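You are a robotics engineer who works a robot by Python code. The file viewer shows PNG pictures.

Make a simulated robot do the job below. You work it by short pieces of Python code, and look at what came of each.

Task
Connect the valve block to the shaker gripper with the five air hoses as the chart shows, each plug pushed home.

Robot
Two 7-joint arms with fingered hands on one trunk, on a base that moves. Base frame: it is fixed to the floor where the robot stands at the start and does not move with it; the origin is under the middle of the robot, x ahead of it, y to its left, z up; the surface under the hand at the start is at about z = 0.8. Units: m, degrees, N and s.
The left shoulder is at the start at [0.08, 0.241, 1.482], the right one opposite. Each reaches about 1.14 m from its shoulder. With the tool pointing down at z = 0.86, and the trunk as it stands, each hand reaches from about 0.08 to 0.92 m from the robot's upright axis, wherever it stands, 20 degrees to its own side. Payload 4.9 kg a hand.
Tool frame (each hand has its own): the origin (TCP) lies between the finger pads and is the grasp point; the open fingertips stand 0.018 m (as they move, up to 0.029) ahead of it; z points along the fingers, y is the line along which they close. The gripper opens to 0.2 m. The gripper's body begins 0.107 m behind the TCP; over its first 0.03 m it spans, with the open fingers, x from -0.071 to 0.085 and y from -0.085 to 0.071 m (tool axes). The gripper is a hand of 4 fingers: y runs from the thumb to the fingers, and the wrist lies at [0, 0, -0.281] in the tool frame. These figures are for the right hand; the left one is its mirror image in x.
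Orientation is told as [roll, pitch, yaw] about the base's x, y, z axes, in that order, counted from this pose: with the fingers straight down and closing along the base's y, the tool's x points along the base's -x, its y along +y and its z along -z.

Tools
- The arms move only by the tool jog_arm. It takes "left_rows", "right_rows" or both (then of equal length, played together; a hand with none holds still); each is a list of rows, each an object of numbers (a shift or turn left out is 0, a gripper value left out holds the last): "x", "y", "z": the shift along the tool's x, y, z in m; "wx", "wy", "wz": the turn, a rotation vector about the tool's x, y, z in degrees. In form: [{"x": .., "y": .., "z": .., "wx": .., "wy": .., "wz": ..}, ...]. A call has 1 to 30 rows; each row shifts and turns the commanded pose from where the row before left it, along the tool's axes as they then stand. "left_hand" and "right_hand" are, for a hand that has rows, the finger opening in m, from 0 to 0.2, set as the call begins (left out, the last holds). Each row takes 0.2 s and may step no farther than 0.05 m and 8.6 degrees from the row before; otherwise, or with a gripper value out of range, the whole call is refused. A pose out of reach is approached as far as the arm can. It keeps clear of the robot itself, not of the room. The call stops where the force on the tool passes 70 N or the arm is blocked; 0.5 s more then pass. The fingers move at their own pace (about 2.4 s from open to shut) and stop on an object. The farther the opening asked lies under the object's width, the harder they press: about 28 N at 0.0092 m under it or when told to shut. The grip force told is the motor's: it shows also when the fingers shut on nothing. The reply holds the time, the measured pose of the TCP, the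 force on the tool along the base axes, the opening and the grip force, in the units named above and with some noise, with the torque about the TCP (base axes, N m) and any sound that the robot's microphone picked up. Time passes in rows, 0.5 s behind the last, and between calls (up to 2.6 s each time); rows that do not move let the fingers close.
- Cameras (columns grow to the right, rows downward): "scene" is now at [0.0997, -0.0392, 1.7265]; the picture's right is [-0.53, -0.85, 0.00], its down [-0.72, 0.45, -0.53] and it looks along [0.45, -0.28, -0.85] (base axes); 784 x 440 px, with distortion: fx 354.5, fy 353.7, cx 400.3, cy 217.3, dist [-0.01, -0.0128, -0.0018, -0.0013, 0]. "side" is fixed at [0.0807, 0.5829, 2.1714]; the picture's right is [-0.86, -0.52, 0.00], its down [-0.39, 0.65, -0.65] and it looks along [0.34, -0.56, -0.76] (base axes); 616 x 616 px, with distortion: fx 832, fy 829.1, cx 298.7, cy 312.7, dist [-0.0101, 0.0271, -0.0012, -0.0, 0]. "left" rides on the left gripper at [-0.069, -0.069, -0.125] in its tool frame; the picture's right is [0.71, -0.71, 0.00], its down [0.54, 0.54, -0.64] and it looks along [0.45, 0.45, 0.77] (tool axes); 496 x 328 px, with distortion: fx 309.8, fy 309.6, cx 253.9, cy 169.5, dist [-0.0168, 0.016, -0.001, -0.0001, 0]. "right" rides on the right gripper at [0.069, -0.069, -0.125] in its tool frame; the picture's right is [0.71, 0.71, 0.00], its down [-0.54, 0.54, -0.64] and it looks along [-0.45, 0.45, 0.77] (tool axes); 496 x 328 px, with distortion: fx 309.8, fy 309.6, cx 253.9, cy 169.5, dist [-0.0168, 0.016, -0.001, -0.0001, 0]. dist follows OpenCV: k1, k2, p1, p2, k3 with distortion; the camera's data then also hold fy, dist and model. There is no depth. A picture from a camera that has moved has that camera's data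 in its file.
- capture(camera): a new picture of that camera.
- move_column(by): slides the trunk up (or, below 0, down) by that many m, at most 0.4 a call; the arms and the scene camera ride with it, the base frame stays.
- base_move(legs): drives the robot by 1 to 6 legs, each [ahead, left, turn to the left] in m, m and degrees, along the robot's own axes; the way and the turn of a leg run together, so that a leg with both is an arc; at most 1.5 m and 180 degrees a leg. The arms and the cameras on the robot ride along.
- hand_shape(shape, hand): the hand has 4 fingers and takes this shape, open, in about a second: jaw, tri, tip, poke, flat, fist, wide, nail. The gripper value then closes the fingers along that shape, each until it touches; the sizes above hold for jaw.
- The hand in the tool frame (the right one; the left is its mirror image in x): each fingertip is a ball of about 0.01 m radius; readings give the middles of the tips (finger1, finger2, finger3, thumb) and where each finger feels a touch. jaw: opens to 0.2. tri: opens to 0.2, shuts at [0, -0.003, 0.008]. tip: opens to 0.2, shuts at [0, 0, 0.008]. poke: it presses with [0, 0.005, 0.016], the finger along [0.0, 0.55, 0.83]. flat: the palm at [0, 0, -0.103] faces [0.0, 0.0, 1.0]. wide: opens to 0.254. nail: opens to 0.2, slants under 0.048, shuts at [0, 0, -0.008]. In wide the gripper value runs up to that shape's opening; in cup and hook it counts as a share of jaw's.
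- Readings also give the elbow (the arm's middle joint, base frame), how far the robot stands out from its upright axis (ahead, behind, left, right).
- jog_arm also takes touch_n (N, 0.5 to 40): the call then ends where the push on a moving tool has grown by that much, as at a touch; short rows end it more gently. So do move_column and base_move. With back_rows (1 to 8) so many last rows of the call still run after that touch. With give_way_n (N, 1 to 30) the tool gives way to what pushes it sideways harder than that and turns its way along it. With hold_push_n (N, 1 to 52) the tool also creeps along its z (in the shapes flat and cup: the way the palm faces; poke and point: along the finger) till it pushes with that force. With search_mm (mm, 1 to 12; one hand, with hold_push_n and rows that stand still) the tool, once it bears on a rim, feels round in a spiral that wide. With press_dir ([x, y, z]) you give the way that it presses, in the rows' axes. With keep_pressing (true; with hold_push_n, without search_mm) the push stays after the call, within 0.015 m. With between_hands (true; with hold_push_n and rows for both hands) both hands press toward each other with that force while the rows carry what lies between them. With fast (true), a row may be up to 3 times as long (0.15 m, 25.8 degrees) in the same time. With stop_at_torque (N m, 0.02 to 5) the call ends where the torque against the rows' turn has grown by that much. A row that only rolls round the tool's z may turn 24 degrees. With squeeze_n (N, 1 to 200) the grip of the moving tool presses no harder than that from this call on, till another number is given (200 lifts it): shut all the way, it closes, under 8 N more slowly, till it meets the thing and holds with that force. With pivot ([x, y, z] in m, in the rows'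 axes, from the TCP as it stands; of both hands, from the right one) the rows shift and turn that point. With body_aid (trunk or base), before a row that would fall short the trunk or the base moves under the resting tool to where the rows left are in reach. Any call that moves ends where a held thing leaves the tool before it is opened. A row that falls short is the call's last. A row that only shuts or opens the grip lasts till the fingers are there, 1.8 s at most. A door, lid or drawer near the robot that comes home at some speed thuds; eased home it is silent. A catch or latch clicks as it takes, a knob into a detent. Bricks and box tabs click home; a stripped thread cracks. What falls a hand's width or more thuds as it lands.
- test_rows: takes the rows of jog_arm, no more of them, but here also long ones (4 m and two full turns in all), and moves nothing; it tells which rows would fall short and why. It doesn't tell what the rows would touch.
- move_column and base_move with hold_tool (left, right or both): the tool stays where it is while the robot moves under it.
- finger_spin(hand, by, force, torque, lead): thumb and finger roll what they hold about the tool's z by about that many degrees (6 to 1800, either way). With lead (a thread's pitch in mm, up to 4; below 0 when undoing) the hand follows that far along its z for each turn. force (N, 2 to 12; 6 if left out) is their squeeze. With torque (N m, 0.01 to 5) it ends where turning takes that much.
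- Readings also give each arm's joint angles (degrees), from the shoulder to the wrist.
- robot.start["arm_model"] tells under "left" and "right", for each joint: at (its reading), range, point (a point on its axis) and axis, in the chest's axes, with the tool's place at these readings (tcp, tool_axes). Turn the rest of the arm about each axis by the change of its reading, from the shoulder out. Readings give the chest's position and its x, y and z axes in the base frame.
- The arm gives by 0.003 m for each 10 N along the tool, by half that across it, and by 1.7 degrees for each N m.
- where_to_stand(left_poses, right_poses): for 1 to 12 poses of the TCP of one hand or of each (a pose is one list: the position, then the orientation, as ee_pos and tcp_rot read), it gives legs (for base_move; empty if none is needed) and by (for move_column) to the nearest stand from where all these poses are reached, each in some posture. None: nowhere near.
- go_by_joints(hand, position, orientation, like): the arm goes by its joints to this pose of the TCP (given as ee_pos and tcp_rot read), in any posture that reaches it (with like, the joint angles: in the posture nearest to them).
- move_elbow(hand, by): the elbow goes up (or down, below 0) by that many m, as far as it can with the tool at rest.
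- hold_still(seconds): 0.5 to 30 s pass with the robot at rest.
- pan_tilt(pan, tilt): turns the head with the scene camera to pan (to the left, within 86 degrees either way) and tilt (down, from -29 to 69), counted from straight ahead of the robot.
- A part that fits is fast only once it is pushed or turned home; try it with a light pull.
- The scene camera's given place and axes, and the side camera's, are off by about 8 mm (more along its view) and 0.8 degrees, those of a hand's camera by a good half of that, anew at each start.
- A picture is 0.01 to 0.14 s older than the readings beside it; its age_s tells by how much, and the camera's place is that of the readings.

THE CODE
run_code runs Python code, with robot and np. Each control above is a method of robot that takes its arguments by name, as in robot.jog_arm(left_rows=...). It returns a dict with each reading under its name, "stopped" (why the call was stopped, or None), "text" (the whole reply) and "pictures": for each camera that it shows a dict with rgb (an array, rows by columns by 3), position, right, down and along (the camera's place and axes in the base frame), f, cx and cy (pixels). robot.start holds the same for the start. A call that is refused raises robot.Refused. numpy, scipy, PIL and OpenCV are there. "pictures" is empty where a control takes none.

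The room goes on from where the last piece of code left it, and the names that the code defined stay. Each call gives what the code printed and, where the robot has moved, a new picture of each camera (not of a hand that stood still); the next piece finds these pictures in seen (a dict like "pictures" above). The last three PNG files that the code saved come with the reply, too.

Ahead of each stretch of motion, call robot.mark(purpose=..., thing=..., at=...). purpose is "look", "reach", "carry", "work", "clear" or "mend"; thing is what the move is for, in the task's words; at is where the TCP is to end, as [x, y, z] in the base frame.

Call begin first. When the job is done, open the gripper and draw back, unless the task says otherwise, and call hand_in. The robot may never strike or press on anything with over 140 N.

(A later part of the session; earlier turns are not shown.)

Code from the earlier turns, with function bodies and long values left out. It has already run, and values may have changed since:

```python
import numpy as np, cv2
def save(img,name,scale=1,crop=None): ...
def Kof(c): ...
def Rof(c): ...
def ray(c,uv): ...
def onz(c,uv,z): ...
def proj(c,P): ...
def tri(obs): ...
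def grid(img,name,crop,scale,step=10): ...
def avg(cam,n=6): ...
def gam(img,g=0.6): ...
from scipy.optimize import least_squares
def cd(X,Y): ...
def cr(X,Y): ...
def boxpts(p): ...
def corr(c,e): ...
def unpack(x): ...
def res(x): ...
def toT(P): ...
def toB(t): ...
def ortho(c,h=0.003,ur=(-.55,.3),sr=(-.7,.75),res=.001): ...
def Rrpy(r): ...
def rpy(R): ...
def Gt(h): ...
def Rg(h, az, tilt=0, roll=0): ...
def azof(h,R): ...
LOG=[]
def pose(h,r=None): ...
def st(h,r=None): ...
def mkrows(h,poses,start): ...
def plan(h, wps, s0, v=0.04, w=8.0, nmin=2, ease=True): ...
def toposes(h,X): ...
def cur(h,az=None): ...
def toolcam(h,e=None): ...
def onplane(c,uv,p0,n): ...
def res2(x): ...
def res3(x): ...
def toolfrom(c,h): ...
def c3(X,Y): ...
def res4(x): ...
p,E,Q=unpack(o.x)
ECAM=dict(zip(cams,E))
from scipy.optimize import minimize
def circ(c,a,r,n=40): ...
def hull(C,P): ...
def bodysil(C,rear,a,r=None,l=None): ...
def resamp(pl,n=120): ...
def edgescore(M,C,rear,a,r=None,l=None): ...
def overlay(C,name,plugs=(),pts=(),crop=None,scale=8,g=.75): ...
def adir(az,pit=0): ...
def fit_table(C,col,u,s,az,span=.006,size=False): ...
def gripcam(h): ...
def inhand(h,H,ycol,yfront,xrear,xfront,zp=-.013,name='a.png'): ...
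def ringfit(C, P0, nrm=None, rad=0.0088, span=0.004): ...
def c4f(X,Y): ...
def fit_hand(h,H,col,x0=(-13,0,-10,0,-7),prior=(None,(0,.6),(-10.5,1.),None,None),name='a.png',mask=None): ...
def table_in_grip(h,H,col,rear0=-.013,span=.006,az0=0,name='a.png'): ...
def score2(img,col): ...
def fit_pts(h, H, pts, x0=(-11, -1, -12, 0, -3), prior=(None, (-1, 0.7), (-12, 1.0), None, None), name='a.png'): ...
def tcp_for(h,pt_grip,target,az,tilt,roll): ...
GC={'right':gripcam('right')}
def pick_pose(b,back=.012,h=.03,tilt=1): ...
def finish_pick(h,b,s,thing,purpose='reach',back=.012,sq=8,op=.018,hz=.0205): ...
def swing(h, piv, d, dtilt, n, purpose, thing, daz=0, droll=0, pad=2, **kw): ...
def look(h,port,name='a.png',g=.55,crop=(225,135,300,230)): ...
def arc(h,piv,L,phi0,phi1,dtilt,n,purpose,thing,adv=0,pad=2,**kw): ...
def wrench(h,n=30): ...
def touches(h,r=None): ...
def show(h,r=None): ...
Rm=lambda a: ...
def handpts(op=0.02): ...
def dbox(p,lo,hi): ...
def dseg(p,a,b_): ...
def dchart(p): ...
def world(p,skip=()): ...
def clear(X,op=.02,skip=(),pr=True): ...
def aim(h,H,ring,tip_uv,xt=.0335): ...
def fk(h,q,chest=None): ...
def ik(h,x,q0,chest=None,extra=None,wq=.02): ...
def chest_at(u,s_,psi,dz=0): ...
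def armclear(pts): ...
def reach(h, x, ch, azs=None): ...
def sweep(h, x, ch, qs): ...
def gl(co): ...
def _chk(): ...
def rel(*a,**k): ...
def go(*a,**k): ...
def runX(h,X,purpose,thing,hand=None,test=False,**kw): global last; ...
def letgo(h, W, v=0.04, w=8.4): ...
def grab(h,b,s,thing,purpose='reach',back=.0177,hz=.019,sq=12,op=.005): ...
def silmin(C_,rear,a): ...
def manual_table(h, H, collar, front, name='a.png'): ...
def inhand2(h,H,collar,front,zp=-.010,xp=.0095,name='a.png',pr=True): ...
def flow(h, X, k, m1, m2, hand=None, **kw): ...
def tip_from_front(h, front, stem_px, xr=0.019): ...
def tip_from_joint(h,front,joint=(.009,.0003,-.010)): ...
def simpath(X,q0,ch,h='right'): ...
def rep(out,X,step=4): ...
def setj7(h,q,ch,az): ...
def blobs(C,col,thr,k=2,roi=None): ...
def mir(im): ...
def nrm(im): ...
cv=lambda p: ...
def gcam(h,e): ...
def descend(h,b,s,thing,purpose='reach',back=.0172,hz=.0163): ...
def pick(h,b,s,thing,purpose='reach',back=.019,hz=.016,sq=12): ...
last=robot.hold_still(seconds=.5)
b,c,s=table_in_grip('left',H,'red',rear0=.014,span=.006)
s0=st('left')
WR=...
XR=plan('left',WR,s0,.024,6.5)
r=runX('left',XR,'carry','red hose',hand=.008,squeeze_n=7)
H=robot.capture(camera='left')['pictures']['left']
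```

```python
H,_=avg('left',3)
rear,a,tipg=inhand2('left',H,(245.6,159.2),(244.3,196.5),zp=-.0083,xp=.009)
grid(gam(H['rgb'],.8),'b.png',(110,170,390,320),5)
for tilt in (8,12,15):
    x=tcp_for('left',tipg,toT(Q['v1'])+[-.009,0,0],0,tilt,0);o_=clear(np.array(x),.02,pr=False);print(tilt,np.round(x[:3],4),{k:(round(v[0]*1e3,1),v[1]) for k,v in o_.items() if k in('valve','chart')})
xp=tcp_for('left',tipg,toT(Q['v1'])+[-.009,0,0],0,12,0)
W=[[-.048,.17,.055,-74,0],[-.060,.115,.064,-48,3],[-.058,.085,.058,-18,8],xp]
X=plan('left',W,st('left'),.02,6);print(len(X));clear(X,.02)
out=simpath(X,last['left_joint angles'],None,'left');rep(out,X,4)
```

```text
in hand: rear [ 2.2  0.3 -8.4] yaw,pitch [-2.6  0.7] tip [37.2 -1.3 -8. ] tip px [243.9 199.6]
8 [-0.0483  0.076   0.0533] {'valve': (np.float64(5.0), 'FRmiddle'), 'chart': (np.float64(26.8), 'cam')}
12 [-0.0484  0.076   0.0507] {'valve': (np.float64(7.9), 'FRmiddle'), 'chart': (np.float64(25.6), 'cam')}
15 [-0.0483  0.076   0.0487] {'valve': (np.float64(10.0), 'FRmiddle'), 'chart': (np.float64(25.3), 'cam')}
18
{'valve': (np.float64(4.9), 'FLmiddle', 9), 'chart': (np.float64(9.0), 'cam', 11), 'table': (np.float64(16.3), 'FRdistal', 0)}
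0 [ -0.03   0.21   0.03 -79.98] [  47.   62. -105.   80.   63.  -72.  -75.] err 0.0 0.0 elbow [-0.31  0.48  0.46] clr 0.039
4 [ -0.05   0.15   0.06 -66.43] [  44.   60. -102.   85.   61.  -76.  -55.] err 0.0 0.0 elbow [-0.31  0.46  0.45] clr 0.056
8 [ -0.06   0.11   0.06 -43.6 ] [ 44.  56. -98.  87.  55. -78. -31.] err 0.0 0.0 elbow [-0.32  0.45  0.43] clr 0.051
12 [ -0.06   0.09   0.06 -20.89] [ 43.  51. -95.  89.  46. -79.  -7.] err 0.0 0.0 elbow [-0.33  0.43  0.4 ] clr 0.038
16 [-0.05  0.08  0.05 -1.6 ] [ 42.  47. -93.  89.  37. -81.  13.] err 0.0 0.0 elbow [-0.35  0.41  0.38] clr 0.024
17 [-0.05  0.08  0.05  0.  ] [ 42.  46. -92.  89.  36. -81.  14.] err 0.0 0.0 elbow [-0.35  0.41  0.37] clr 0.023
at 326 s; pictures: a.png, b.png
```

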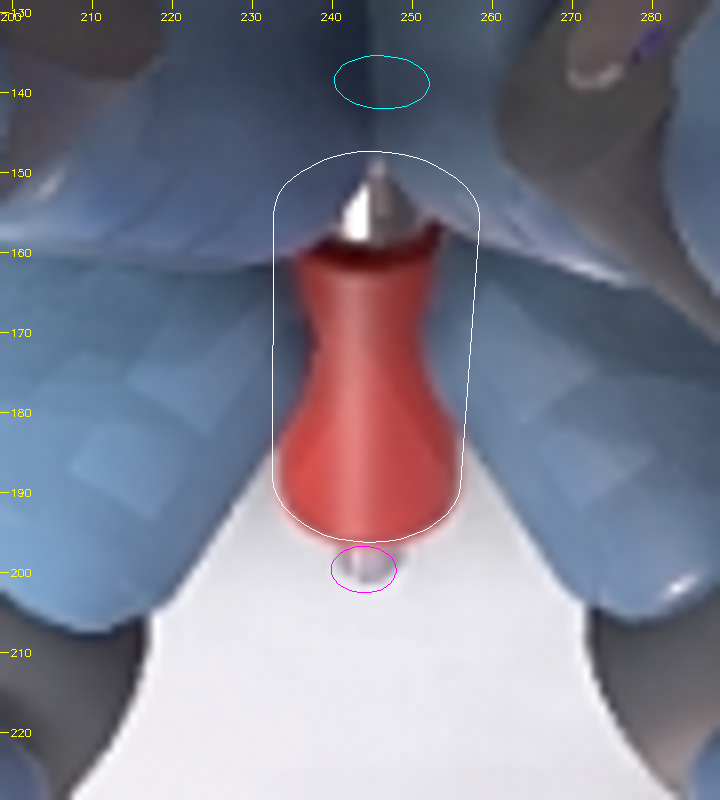

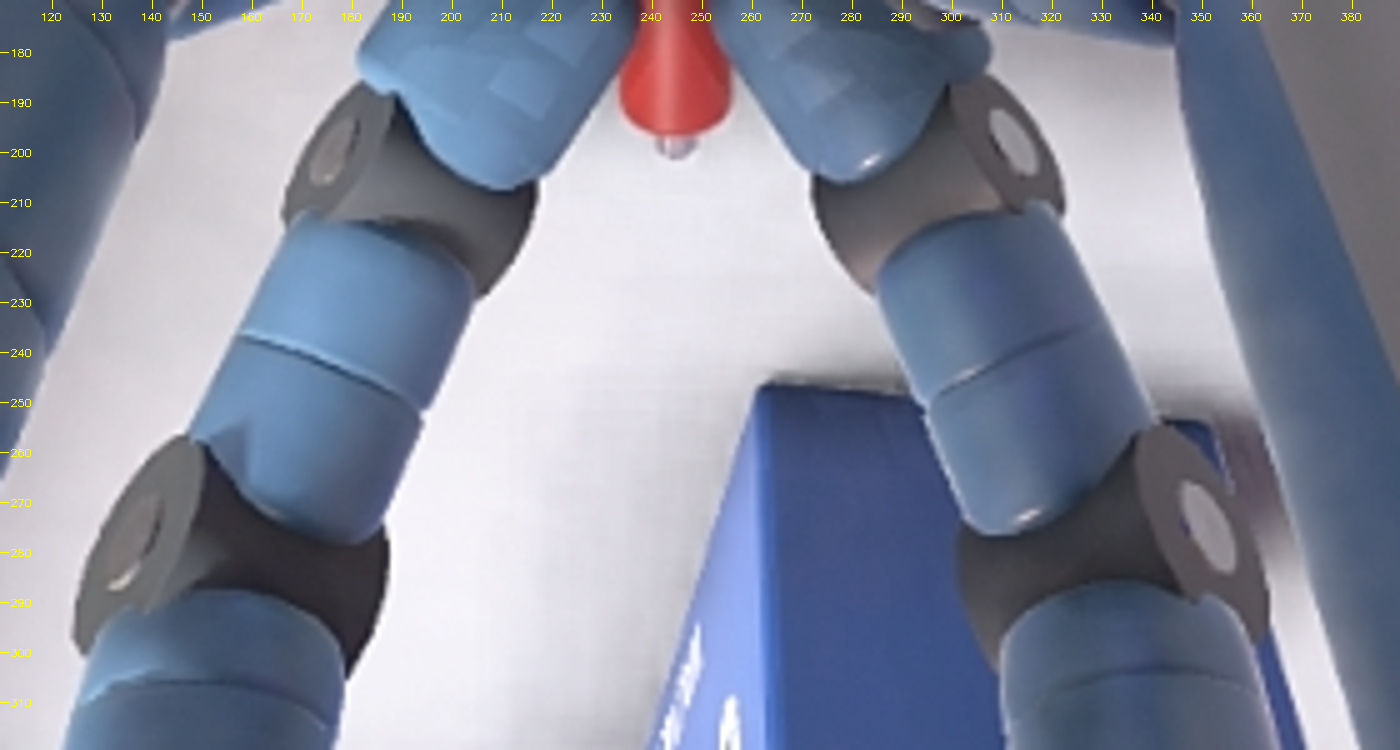

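```python
def room(x,op=.02,skip=()):
    o_=clear(np.array(x,float),op,skip,pr=False);return min(o_['valve'][0],o_['gripbox'][0],o_['chart'][0]-.006)
for az,ss in ((-65,.135),(-50,.11),(-50,.09),(-35,.09),(-35,.075),(-20,.08),(-20,.07),(-8,.076)):
    best=max((room([u,ss,hh,az,t,0]),u,hh,t) for u in np.arange(-.085,-.04,.003) for hh in (.05,.06,.07) for t in (0,4,8))
    print(az,ss,np.round(best,3))
```

```text
-65 0.135 [ 0.018 -0.061  0.07   8.   ]
-50 0.11 [ 0.008 -0.067  0.07   0.   ]
-50 0.09 [ 0.01 -0.07  0.07  0.  ]
-35 0.09 [ 0.005 -0.061  0.06   8.   ]
-35 0.075 [ 0.006 -0.067  0.06   4.   ]
-20 0.08 [ 0.006 -0.061  0.05   8.   ]
-20 0.07 [ 0.007 -0.061  0.07   0.   ]
-8 0.076 [ 0.011 -0.067  0.05   0.   ]
at 326 s; pictures: none, as the robot has not moved
```

```python
for az in (-70,-55,-42,-30,-18,-8):
    row=[]
    for ss in (.12,.09,.06,.03):
        best=max((room([u,ss,hh,az,t,0]),u,hh,t) for u in np.arange(-.085,-.045,.003) for hh in (.055,.07,.085) for t in (0,6))
        row.append('%4.1f u%3.0f h%2.0f t%d'%(best[0]*1e3,best[1]*1e3,best[2]*1e3,best[3]))
    print(az,' | '.join(row))
```

```text
-70 19.6 u-73 h70 t6 | 22.5 u-82 h70 t0 | 27.2 u-82 h70 t6 | 29.8 u-85 h70 t6
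-55 11.3 u-52 h85 t6 | 12.3 u-73 h70 t0 | 16.2 u-73 h70 t6 | 20.0 u-76 h70 t6
-42 11.2 u-49 h70 t0 |  6.0 u-61 h70 t6 | 10.9 u-70 h70 t0 | 13.4 u-70 h70 t6
-30 16.8 u-46 h55 t0 |  4.7 u-52 h85 t0 |  7.5 u-64 h70 t0 | 11.8 u-70 h70 t0
-18 11.7 u-49 h55 t0 |  7.0 u-55 h55 t6 |  8.4 u-61 h70 t0 | 11.7 u-67 h70 t0
-8  7.8 u-46 h70 t0 | 12.6 u-58 h55 t0 | 11.2 u-61 h55 t6 | 15.2 u-64 h70 t0
at 326 s; pictures: none, as the robot has not moved
```

```python
s0=st('left')
xp=tcp_for('left',tipg,toT(Q['v1'])+[-.010,0,0],0,8,0)
def mk(p): return [[p[0],p[1],.05,-58,0],[p[2],p[3],.055,-30,0],[p[4],p[5],.055,-10,1],[p[6],p[7],.054,-1,4],xp]
def cost(p):
    X=plan('left',mk(p/1e3),s0,.008,4,ease=False)[:-2];r=np.array([room(x) for x in X]);return -r.min()*1e3
p0=np.array([-38,165,-44,125,-53,108,-54,88.]);o=minimize(cost,p0,method='Nelder-Mead',options=dict(maxfev=160,initial_simplex=np.vstack([p0,p0+5*np.eye(8)])));print(o.x.round(0),-o.fun)
WV1=mk(o.x/1e3);X=plan('left',WV1,s0,.016,6);print(len(X));clear(X,.02)
ch=None
for q,az,el,c in sweep('left',s0,None,np.array([48,60,80,60,-70.])):
    if -146<q[2]<-100:
        q=setj7('left',q,None,s0[3]);XX=np.vstack([X,[[-.034,.076,.052,0,22,0]]]);out=simpath(XX,q,None,'left');print(q.round(0),el.round(2),'->',out[-1][0].round(0),out[-1][3].round(2),round(min(o_[4] for o_ in out),3))
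```

```text
[-31. 183. -40. 121. -54. 103. -60.  70.] 11.50423570257052
17
{'valve': (np.float64(6.0), 'FRmiddle', 16), 'chart': (np.float64(17.8), 'cam', 12), 'table': (np.float64(15.1), 'FRdistal', 0)}
[  28.   89. -145.   79.  102.  -36.  -71.] [-0.21  0.39  0.64] -> [  20.   88. -140.   92.   50.  -43.   66.] [-0.2   0.33  0.63] 0.016
[  34.   83. -135.   79.   91.  -44.  -69.] [-0.23  0.43  0.6 ] -> [  25.   83. -134.   92.   48.  -48.   59.] [-0.21  0.36  0.6 ] 0.016
[  40.   77. -125.   79.   81.  -54.  -70.] [-0.26  0.46  0.56] -> [  34.   72. -121.   92.   42.  -59.   46.] [-0.25  0.42  0.52] 0.016
[  44.   69. -115.   79.   72.  -63.  -72.] [-0.28  0.48  0.51] -> [  41.   59. -110.   92.   35.  -69.   33.] [-0.3   0.44  0.44] 0.016
[  48.   61. -105.   79.   63.  -71.  -76.] [-0.32  0.48  0.46] -> [ 44.  47. -99.  92.  27. -76.  21.] [-0.35  0.42  0.37] 0.007
at 326 s; pictures: none, as the robot has not moved
```

```python
robot.mark(purpose='carry',thing='red hose',at=[float(a) for a in last['left_ee_pos']])
last=robot.move_elbow(hand='left',by=.09);LOG.append(last);show('left')
WV1[3][1]=.078;WV1[3][0]=-.058
X=plan('left',WV1,st('left'),.016,6);clear(X,.02)
r=runX('left',X,'carry','red hose')
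H,ring,P,R=look('left','v1',crop=(210,160,285,250))
```

```text
left T [ -0.031    0.2151   0.0309 -79.9     -0.       0.    ] F(T) [-0.3  0.5  0.5]  M [ 0.01  0.02 -0.01] open 0.0196 grip 7.4
  j [41.7, 74.8, -121.7, 79.5, 78.6, -56.7, -70.3] elbow [-0.264  0.471  0.544] stopped None t 327.7 
  tips [[-8.6, -8.8, -3.3], [9.3, -13.5, -6.7], [9.1, 13.6, -6.0], [-9.8, 9.5, -5.2]]
  touch [[-5.2, -3.3, -7.8], [8.3, -6.9, -7.8], [8.6, 6.6, -8.2], None]
{'valve': (np.float64(6.0), 'FRmiddle', 16), 'chart': (np.float64(17.7), 'cam', 12), 'table': (np.float64(16.5), 'FLdistal', 0)}
left T [-0.0505  0.076   0.0534 -0.1751  8.1254 -0.1931] F(T) [-0.1 -0.4 -0.5]  M [0.01 0.01 0.  ] open 0.0192 grip 7.5
  j [34.3, 70.8, -115.3, 87.7, 61.0, -62.8, 29.9] elbow [-0.251  0.416  0.517] stopped None t 331.5 
  tips [[-8.6, -8.8, -3.3], [8.6, -14.1, -5.6], [8.3, 13.0, -6.0], [-9.8, 9.5, -5.2]]
  touch [None, [8.3, -7.3, -8.5], [8.3, 6.4, -8.1], None]
ring [-0.0014  0.0755  0.0476] r 9.28 px [246.7 209. ] score 0.16
[-0.0527  0.0756  0.0523] [-0.2304  8.2268 -0.1093]
at 332 s; pictures: scene, left, side, a.png
```

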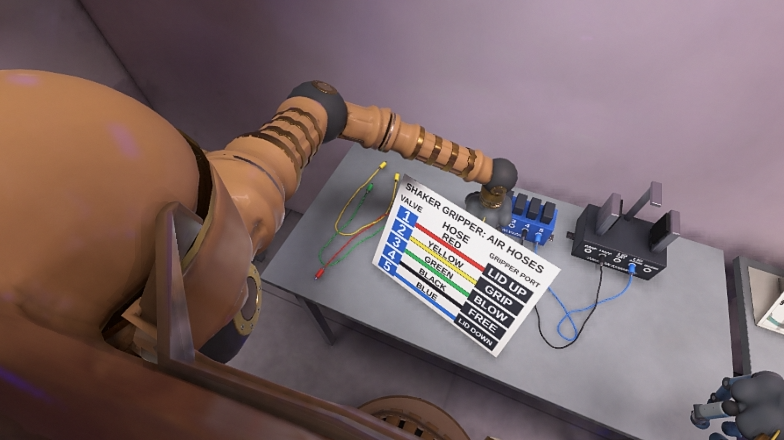

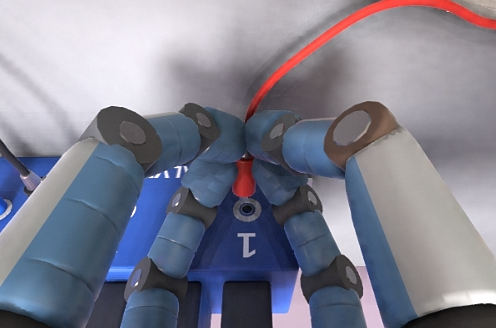

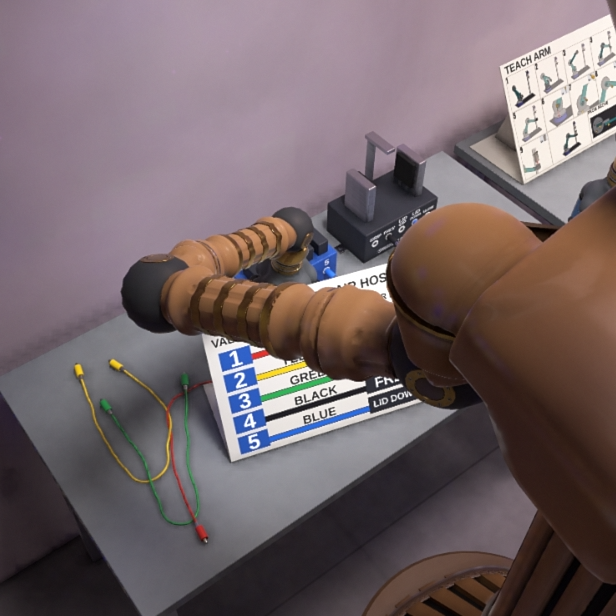

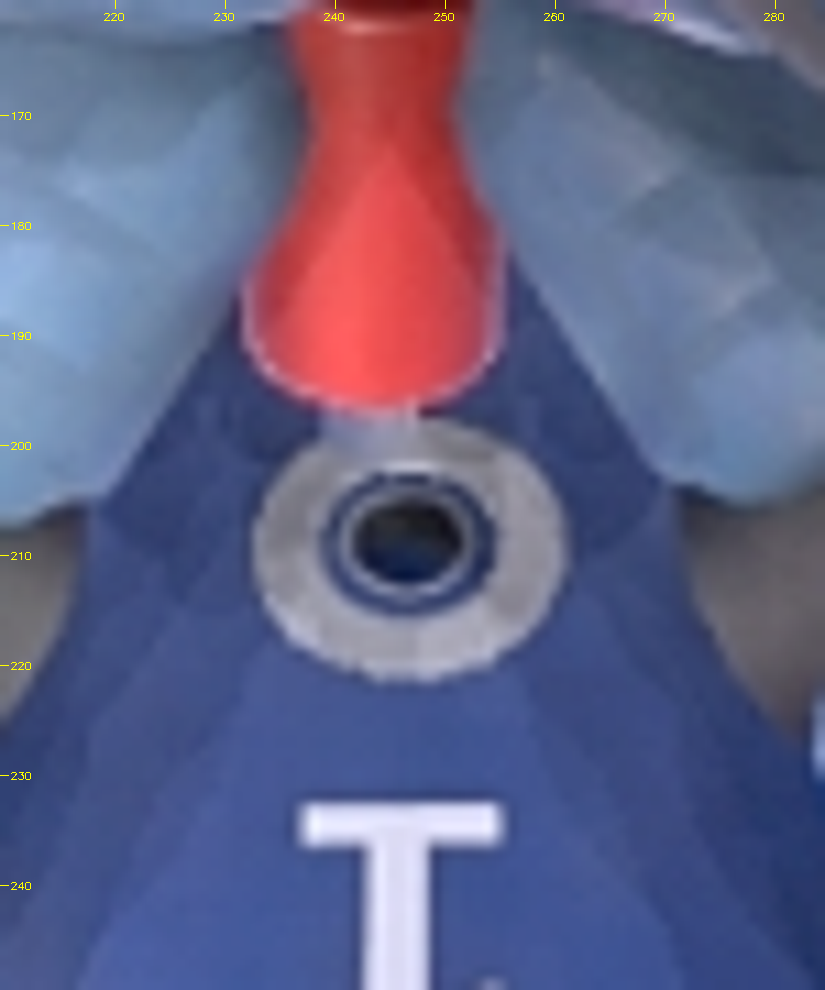

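```python
def locate(h,ringpx,port,priors,sig=(.0009,.0009,.0008)):
    # the TCP's place from the pose readings and the pixel of a known port
    s_=st(h);pr=np.mean(priors,0);Rg_=Rm(s_[3:])
    def f(p):
        g=Rg_.T@(toT(Q[port])-p);return np.r_[(p-pr)/np.array(sig)*np.sqrt(len(priors)),(proj(GC[h],g)[0]-ringpx)/.6]
    p=least_squares(f,pr,x_scale=.001).x;return np.r_[p,s_[3:]]
sx=locate('left',(246.7,209),'v1',[st('left')[:3],toT(P),X[-1][:3]]);print(sx.round(4))
g=onplane(GC['left'],(243.2,199.4),[.0372,0,0],np.array([1.,0,0]));tipT=sx[:3]+Rm(sx[3:])@g;print(g.round(4),tipT.round(4),((toT(Q['v1'])-tipT)*1e3).round(1))
```

```text
[-0.0505  0.075   0.0535 -0.1751  8.1254 -0.1931]
[ 0.0372 -0.0017 -0.0082] [-0.0125  0.0732  0.0506] [11.1  1.5 -0. ]
at 332 s; pictures: none, as the robot has not moved
```

```python
tipg=g.copy()
r=swing('left',tipg,[.013,.0015,-.0002],6,5,'work','red hose',daz=1.5)
H,ring,P,R=look('left','v1',crop=(210,160,285,250));clear(st('left'),.02)
```

```text
left T [-0.039   0.0752  0.0499  1.4634 14.0381 -0.2532] F(T) [-3.6  0.6 -0.9] mean M [ 0.01  0.02 -0.01] open 0.0189 grip 7.1
  j [34.8, 69.9, -116.3, 89.2, 52.7, -61.9, 36.6] elbow [-0.258  0.416  0.51 ] stopped None t 333.0 
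  tips [[-9.7, -7.1, -3.7], [7.4, -13.3, -4.9], [6.1, 13.3, -6.5], [-9.8, 9.5, -5.2]]
  touch [None, [6.0, -7.4, -7.6], [4.7, 8.2, -8.1], None]
ring [-0.0014  0.0752  0.0503] r 9.13 px [244.6 198.1] score 0.104
[-0.039   0.0751  0.0499] [ 1.5045 14.075  -0.2353]
{'valve': (np.float64(-0.4), 'FRmiddle', 0), 'chart': (np.float64(33.9), 'cam', 0), 'table': (np.float64(30.4), 'RLdistal', 0)}
at 333 s; pictures: scene, left, side, a.png
```

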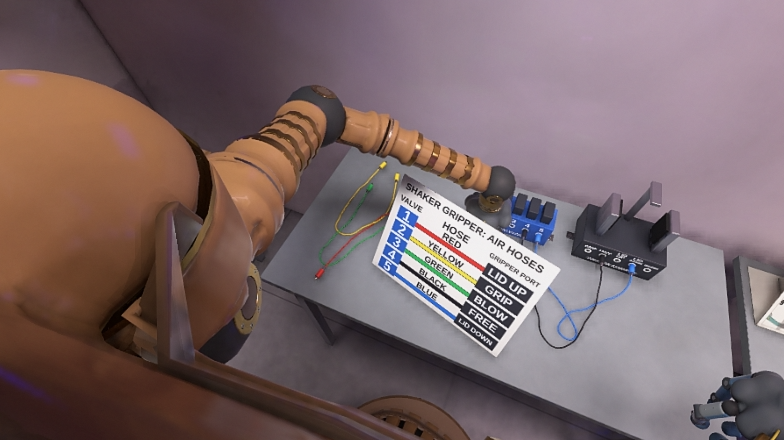

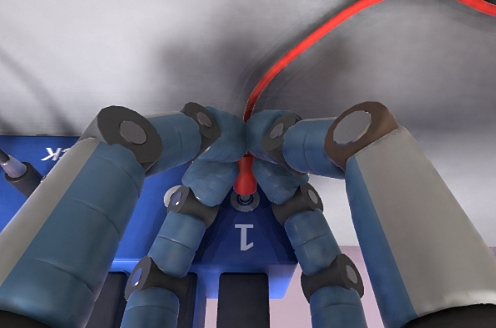

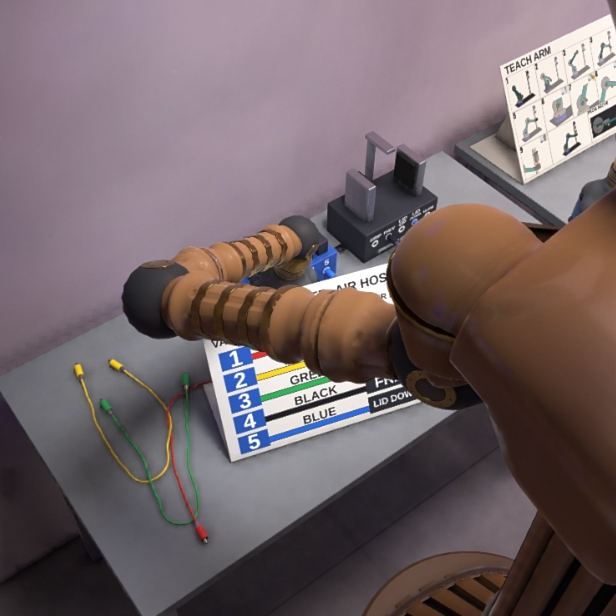

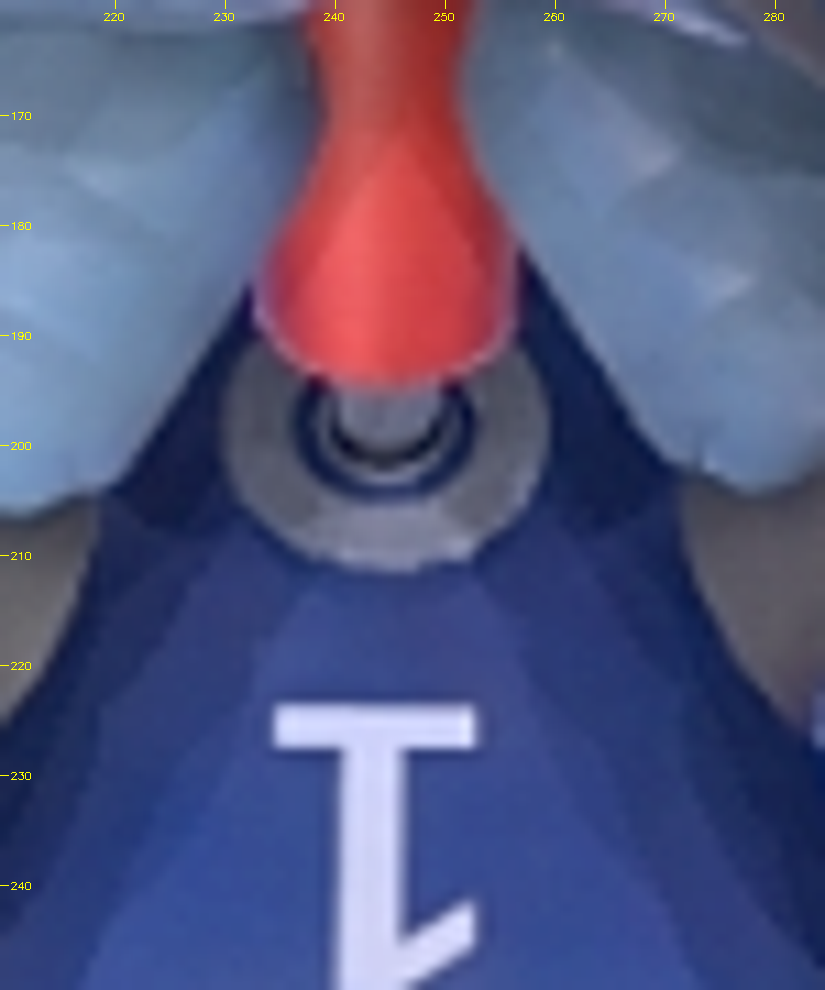

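```python
r=rel('left',[[-.0003,0,.001],[0,0,.001],[.0003,0,.001],[0,0,0],[0,0,0]],'work','red hose',squeeze_n=4)
H,ring,P,R=look('left','v1',crop=(210,140,285,230))
```

```text
left T [-0.0381  0.0749  0.051   1.4278 14.3189 -0.2468] F(T) [-2.4  0.9  0.2]  M [-0.01 -0.08 -0.07] open 0.018 grip 4.3
  j [34.9, 70.0, -116.3, 89.5, 52.3, -61.9, 36.7] elbow [-0.254  0.418  0.511] stopped stopped in row 4 (left hand): the held thing left the tool; the commanded pose is now the measured one t 334.1 
  tips [[-9.1, -9.1, -5.1], [8.6, -12.6, -5.6], [8.8, 13.5, -6.9], [-10.0, 10.0, -6.4]]
  touch [None, [8.5, -6.9, -14.6], [9.6, 6.5, -14.6], None]
   stopped in row 4 (left hand) the held thing left the tool; the commanded pose is now the measured one
ring [-0.0014  0.0766  0.0503] r 9.02 px [245.  195.4] score 0.077
[-0.0393  0.0763  0.0518] [ 1.465  14.3141 -0.2847]
at 337 s; pictures: scene, side, a.png
```

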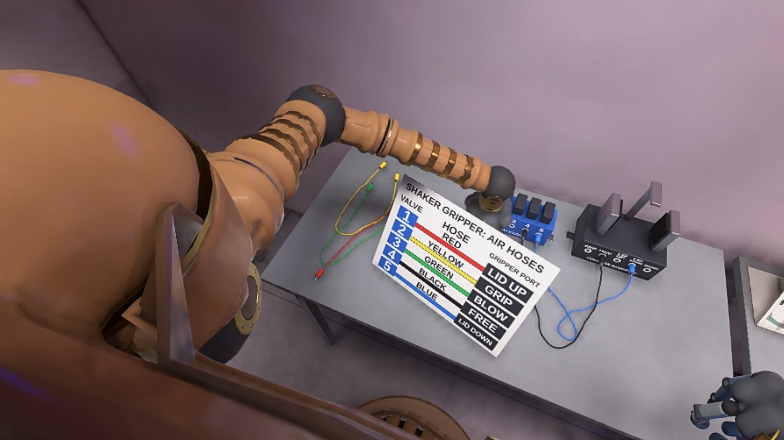

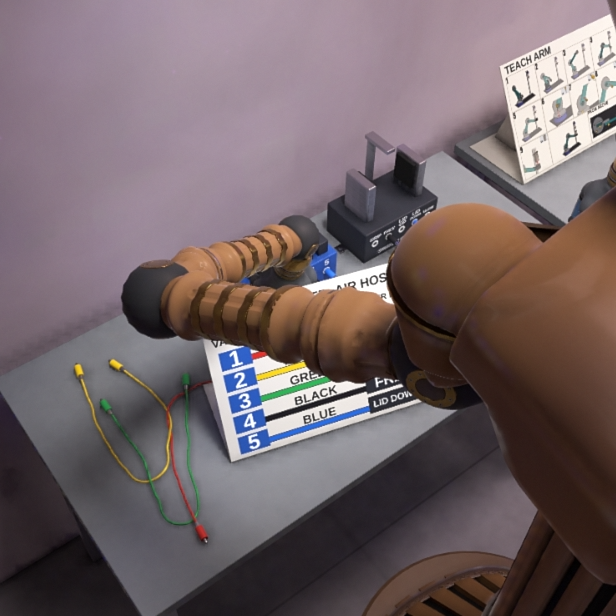

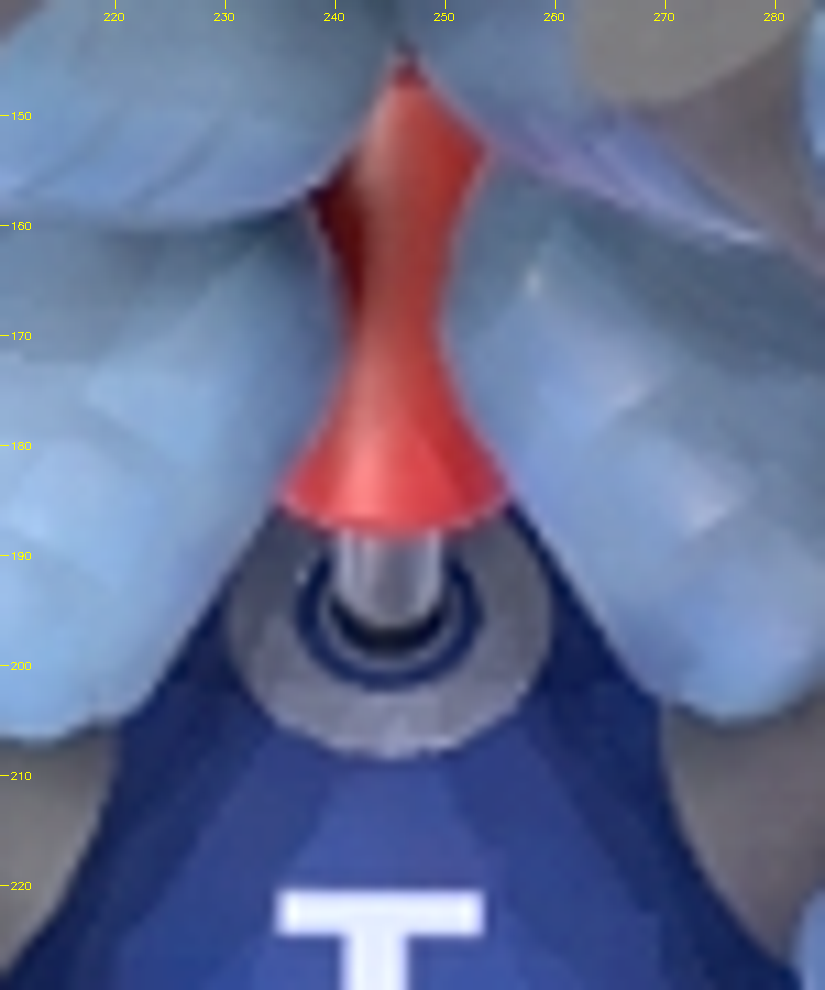

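```python
piv=np.array([.009,0,-.0135])
s=st('left');steps=[[-.0009,0,-.0003]];L=.027
ph=np.radians(np.linspace(30,12,5));pts=np.c_[-L*np.cos(ph),0*ph,-L*np.sin(ph)];steps+=list(np.diff(pts,axis=0))+[[0,0,0]]*2
r=rel('left',steps,'work','red hose')
H,ring,P,R=look('left','v1',crop=(210,140,285,230))
```

```text
left T [-0.0422  0.0762  0.0575  1.5634 14.0381 -0.2532] F(T) [-0.2  0.5 -0.1] mean M [-0.02  0.   -0.01] open 0.0184 grip 4.7
  j [35.4, 70.4, -116.0, 90.9, 52.5, -62.9, 37.2] elbow [-0.255  0.42   0.514] stopped None t 339.6 
  tips [[-9.1, -9.1, -5.1], [10.7, -13.4, -5.5], [9.6, 11.7, -5.3], [-10.6, 11.0, -5.1]]
  touch [None, [10.8, -6.7, -16.0], [8.4, 6.3, -13.9], None]
ring [-0.0014  0.0758  0.0487] r 8.83 px [244.7 189. ] score 0.061
[-0.0436  0.0758  0.0576] [ 1.4562 14.1846 -0.1764]
at 342 s; pictures: scene, left, side, a.png
```

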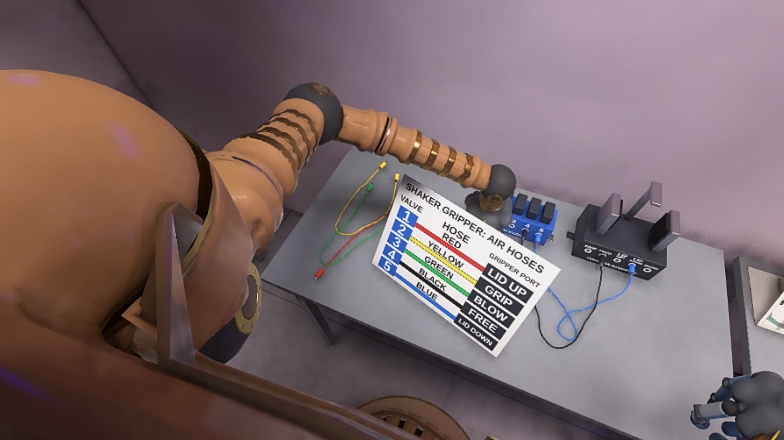

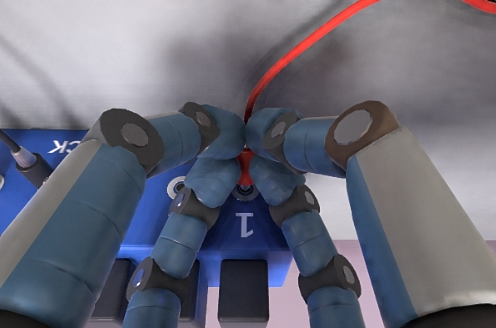

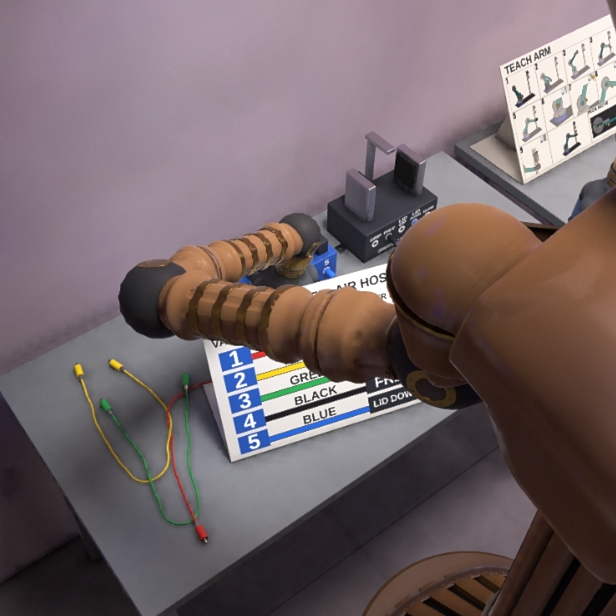

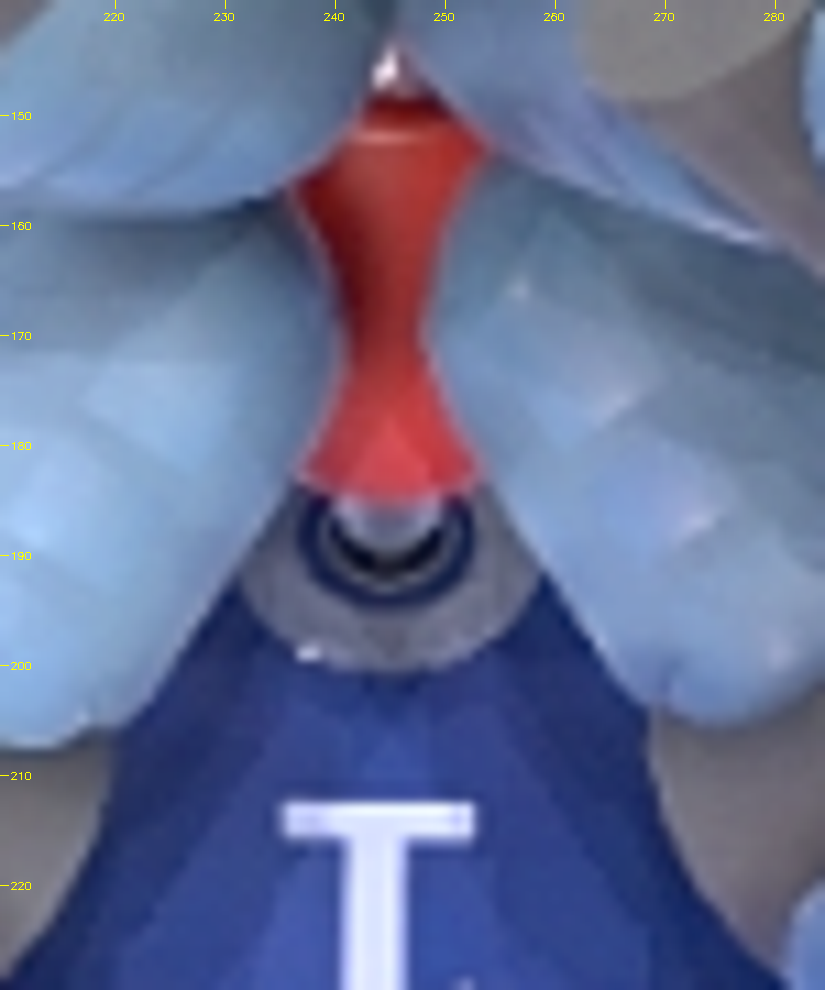

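```python
rear,a,tp=inhand2('left',H,(244.8,148.5),(244.8,185),zp=-.0145,xp=.0095,name=None)
print(toT(P)+Rm(st('left')[3:])@tp)
r=swing('left',np.array([.0095,0,-.0145]),[.0035,0,.003],-2,3,'work','red hose')
H,ring,P,R=look('left','v1',crop=(210,130,285,220))
```

```text
in hand: rear [ -0.8  -0.2 -14.2] yaw,pitch [-1.  -1.7] tip [ 34.2  -0.8 -15.2] tip px [244.8 188. ]
[-0.0067  0.0759  0.0512]
left T [-0.0386  0.0742  0.0617  1.576  12.2114 -0.2888] F(T) [-1.1  0.8 -0. ] mean M [-0.01 -0.02 -0.01] open 0.0177 grip 3.8
  j [35.0, 70.6, -115.0, 89.4, 55.8, -63.0, 34.5] elbow [-0.252  0.417  0.516] stopped None t 344.5 
  tips [[-9.3, -9.3, -6.0], [10.7, -13.4, -5.5], [8.3, 12.0, -6.8], [-10.6, 11.0, -5.1]]
  touch [None, [9.8, -7.1, -15.7], [10.4, 6.7, -17.2], None]
ring [-0.0014  0.0763  0.0511] r 7.83 px [245.9 185.8] score 0.052
[-0.0389  0.0755  0.0611] [ 1.6204 12.1107 -0.3221]
at 347 s; pictures: scene, side, a.png
```

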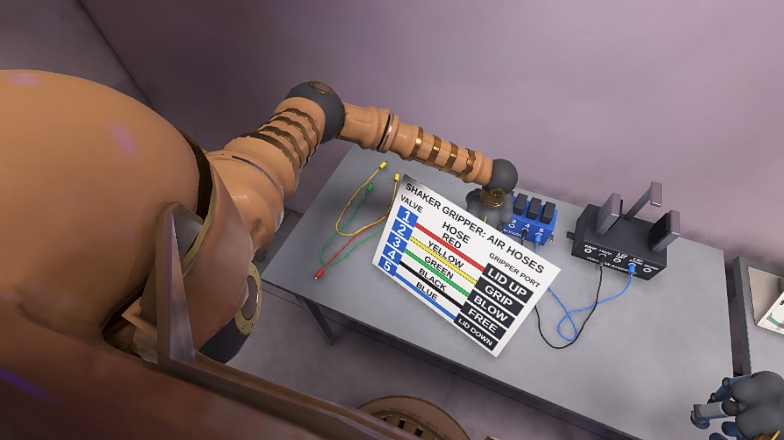

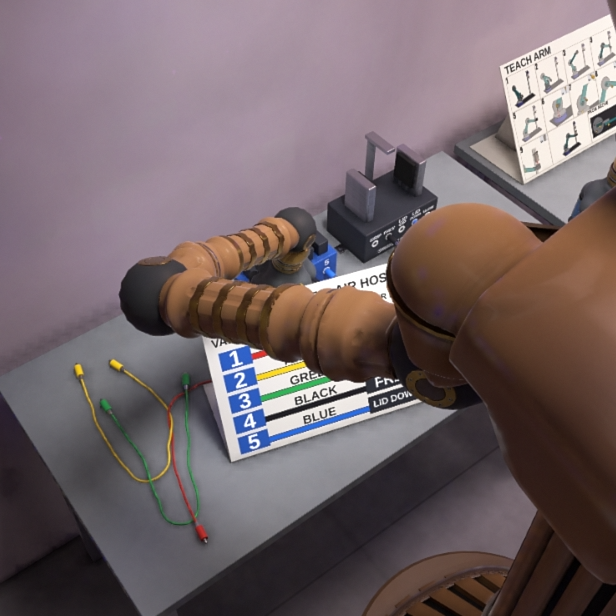

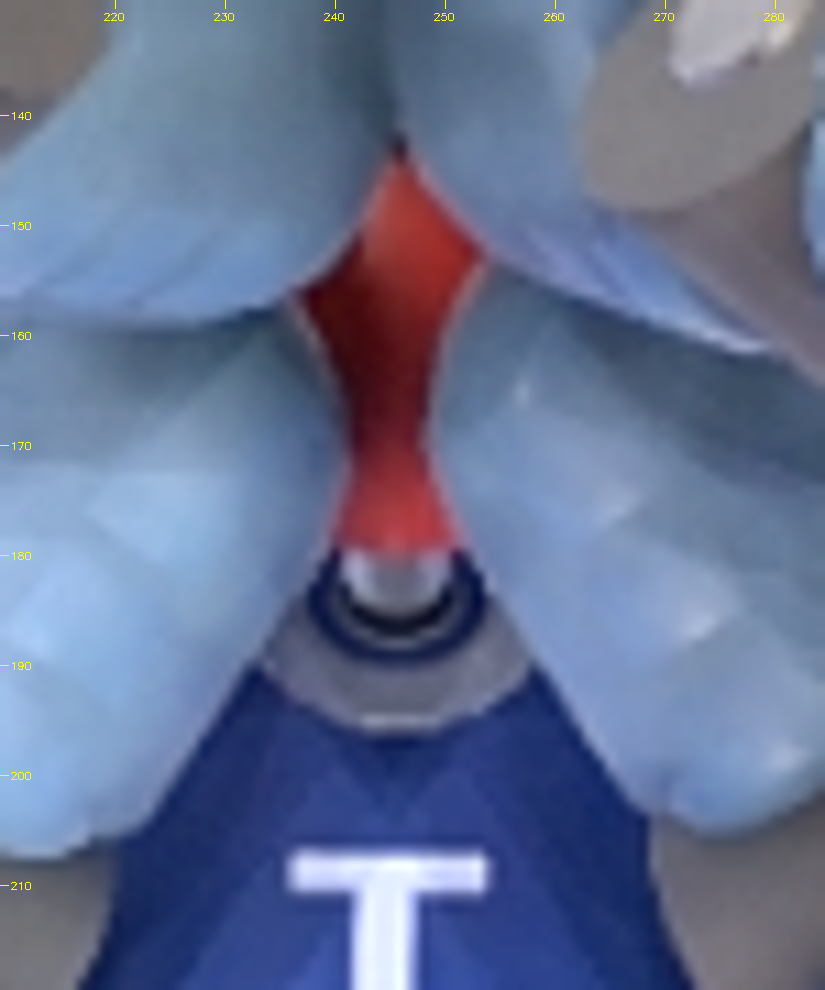

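```python
for ss in (.075,.045,.02):
    for az in (15,0,-15,-30):
        best=max((min(room([u,ss,.0255,az,2,0],.024),room(list(np.array([u,ss,.02])-adir(az)*.019)+[az,0,0],.018)),u) for u in np.arange(-.085,-.05,.002))
        print(ss,az,np.round(best,4),end=' | ')
    print()
```

```text
0.075 15 [ 0.0144 -0.079 ] | 0.075 0 [ 0.0127 -0.067 ] | 0.075 -15 [ 0.0065 -0.069 ] | 0.075 -30 [ 0.0045 -0.075 ] | 
0.045 15 [ 0.0159 -0.079 ] | 0.045 0 [ 0.0168 -0.071 ] | 0.045 -15 [ 0.0101 -0.073 ] | 0.045 -30 [ 0.0086 -0.079 ] | 
0.02 15 [ 0.0061 -0.069 ] | 0.02 0 [ 0.02  -0.073] | 0.02 -15 [ 0.0134 -0.077 ] | 0.02 -30 [ 0.0116 -0.081 ] |
at 347 s; pictures: none, as the robot has not moved
```

```python
X=plan('left',[[-.052,.073,.052,3,9],[-.066,.06,.034,6,3],[-.070,.052,.0245,8,0]],st('left'),.01,5);print(len(X));clear(X,.02)
r=runX('left',X,'mend','red hose')
H,_=avg('left',2);grid(gam(H['rgb'],.7),'a.png',(190,90,310,240),7)
```

```text
8
{'valve': (np.float64(2.5), 'FRmiddle', 0), 'chart': (np.float64(26.3), 'cam', 2), 'table': (np.float64(7.5), 'FLdistal', 7)}
left T [-0.068   0.053   0.0242  7.7008  0.      0.4243] F(T) [ 0.4  0.5 -0.5]  M [-0.02 -0.01  0.  ] open 0.0057 grip 0.1
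  j [30.3, 66.4, -111.8, 79.2, 68.4, -65.9, 30.1] elbow [-0.254  0.383  0.489] stopped None t 350.3 
  tips [[-10.3, -9.9, -9.1], [9.5, -9.8, -7.9], [10.0, 9.8, -9.2], [-10.3, 9.7, -8.8]]
  touch [None, None, None, None]
at 350 s; pictures: scene, left, side, a.png
```

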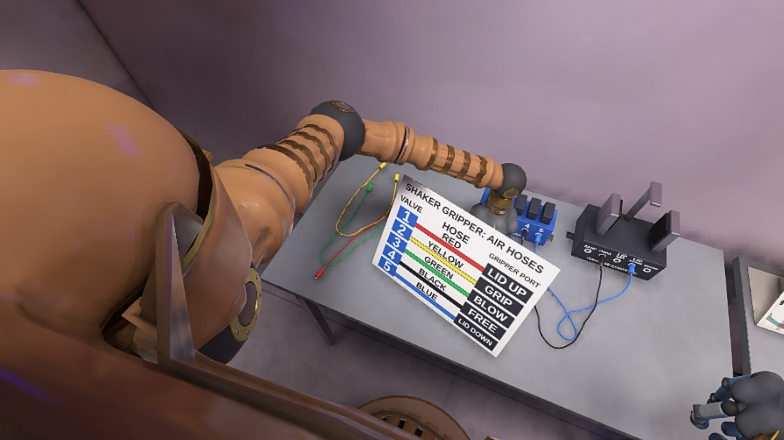

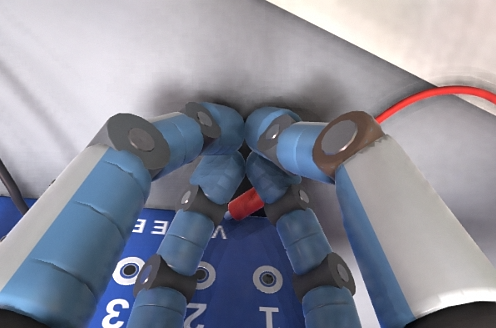

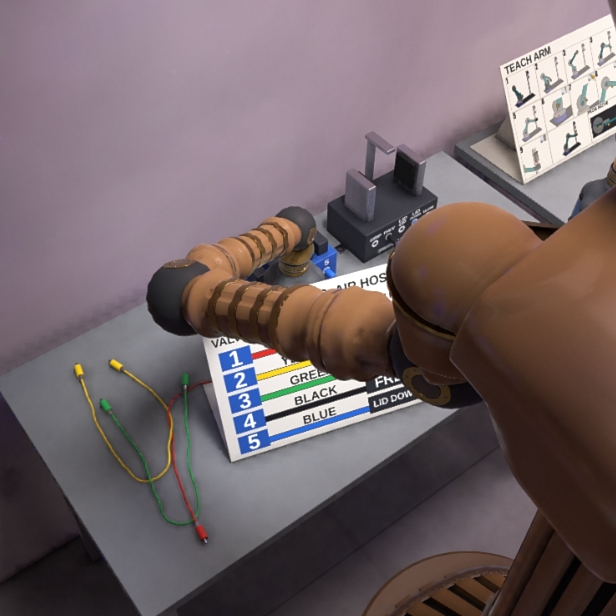

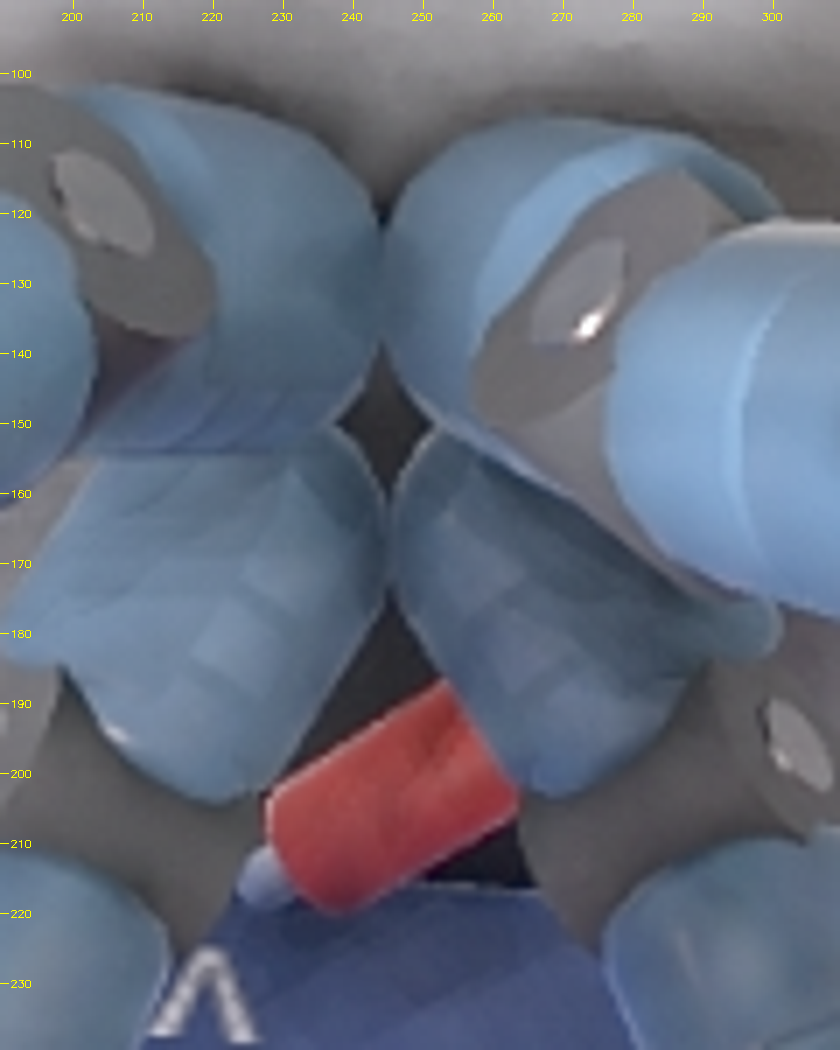

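```python
H,_=avg('left',4);C=corr(H,ECAM['left'])
for nm,p,hh in (('front face centre',(233,211),.009),('stem tip',(227.5,215),.009),('body mid',(246,203),.009),('hose',(378,122),.004),('hose',(400,104),.004),('hose',(430,92),.005),('hose',(460,91),.007),('hose',(490,97),.007),('plate edge',(268,2),.005),('plate edge',(430,83),.005),('black',(10,185),.04),('black',(1,165),.035)):
    print(nm,toT(onz(C,p,.8+hh)).round(4))
f_=toT(onz(C,(233,211),.809));m_=toT(onz(C,(250,201),.809));az=np.degrees(np.arctan2(*(f_-m_)[[1,0]]));print(az,f_-adir(az)*.026)
grid(gam(H['rgb'],.8),'a.png',(0,0,496,328),3,20)
```

```text
front face centre [-0.0135  0.0525  0.009 ]
stem tip [-0.009   0.0492  0.009 ]
body mid [-0.0223  0.0603  0.009 ]
hose [-0.09    0.1253  0.004 ]
hose [-0.1021  0.1325  0.004 ]
hose [-0.111   0.1443  0.005 ]
hose [-0.1143  0.1577  0.007 ]
hose [-0.1132  0.175   0.007 ]
plate edge [-0.1407  0.0553  0.005 ]
plate edge [-0.1156  0.1418  0.005 ]
black [-0.0532 -0.0576  0.04  ]
black [-0.0611 -0.0616  0.035 ]
-42.54132298441875 [-0.0327  0.0701  0.009 ]
at 350 s; pictures: a.png
```

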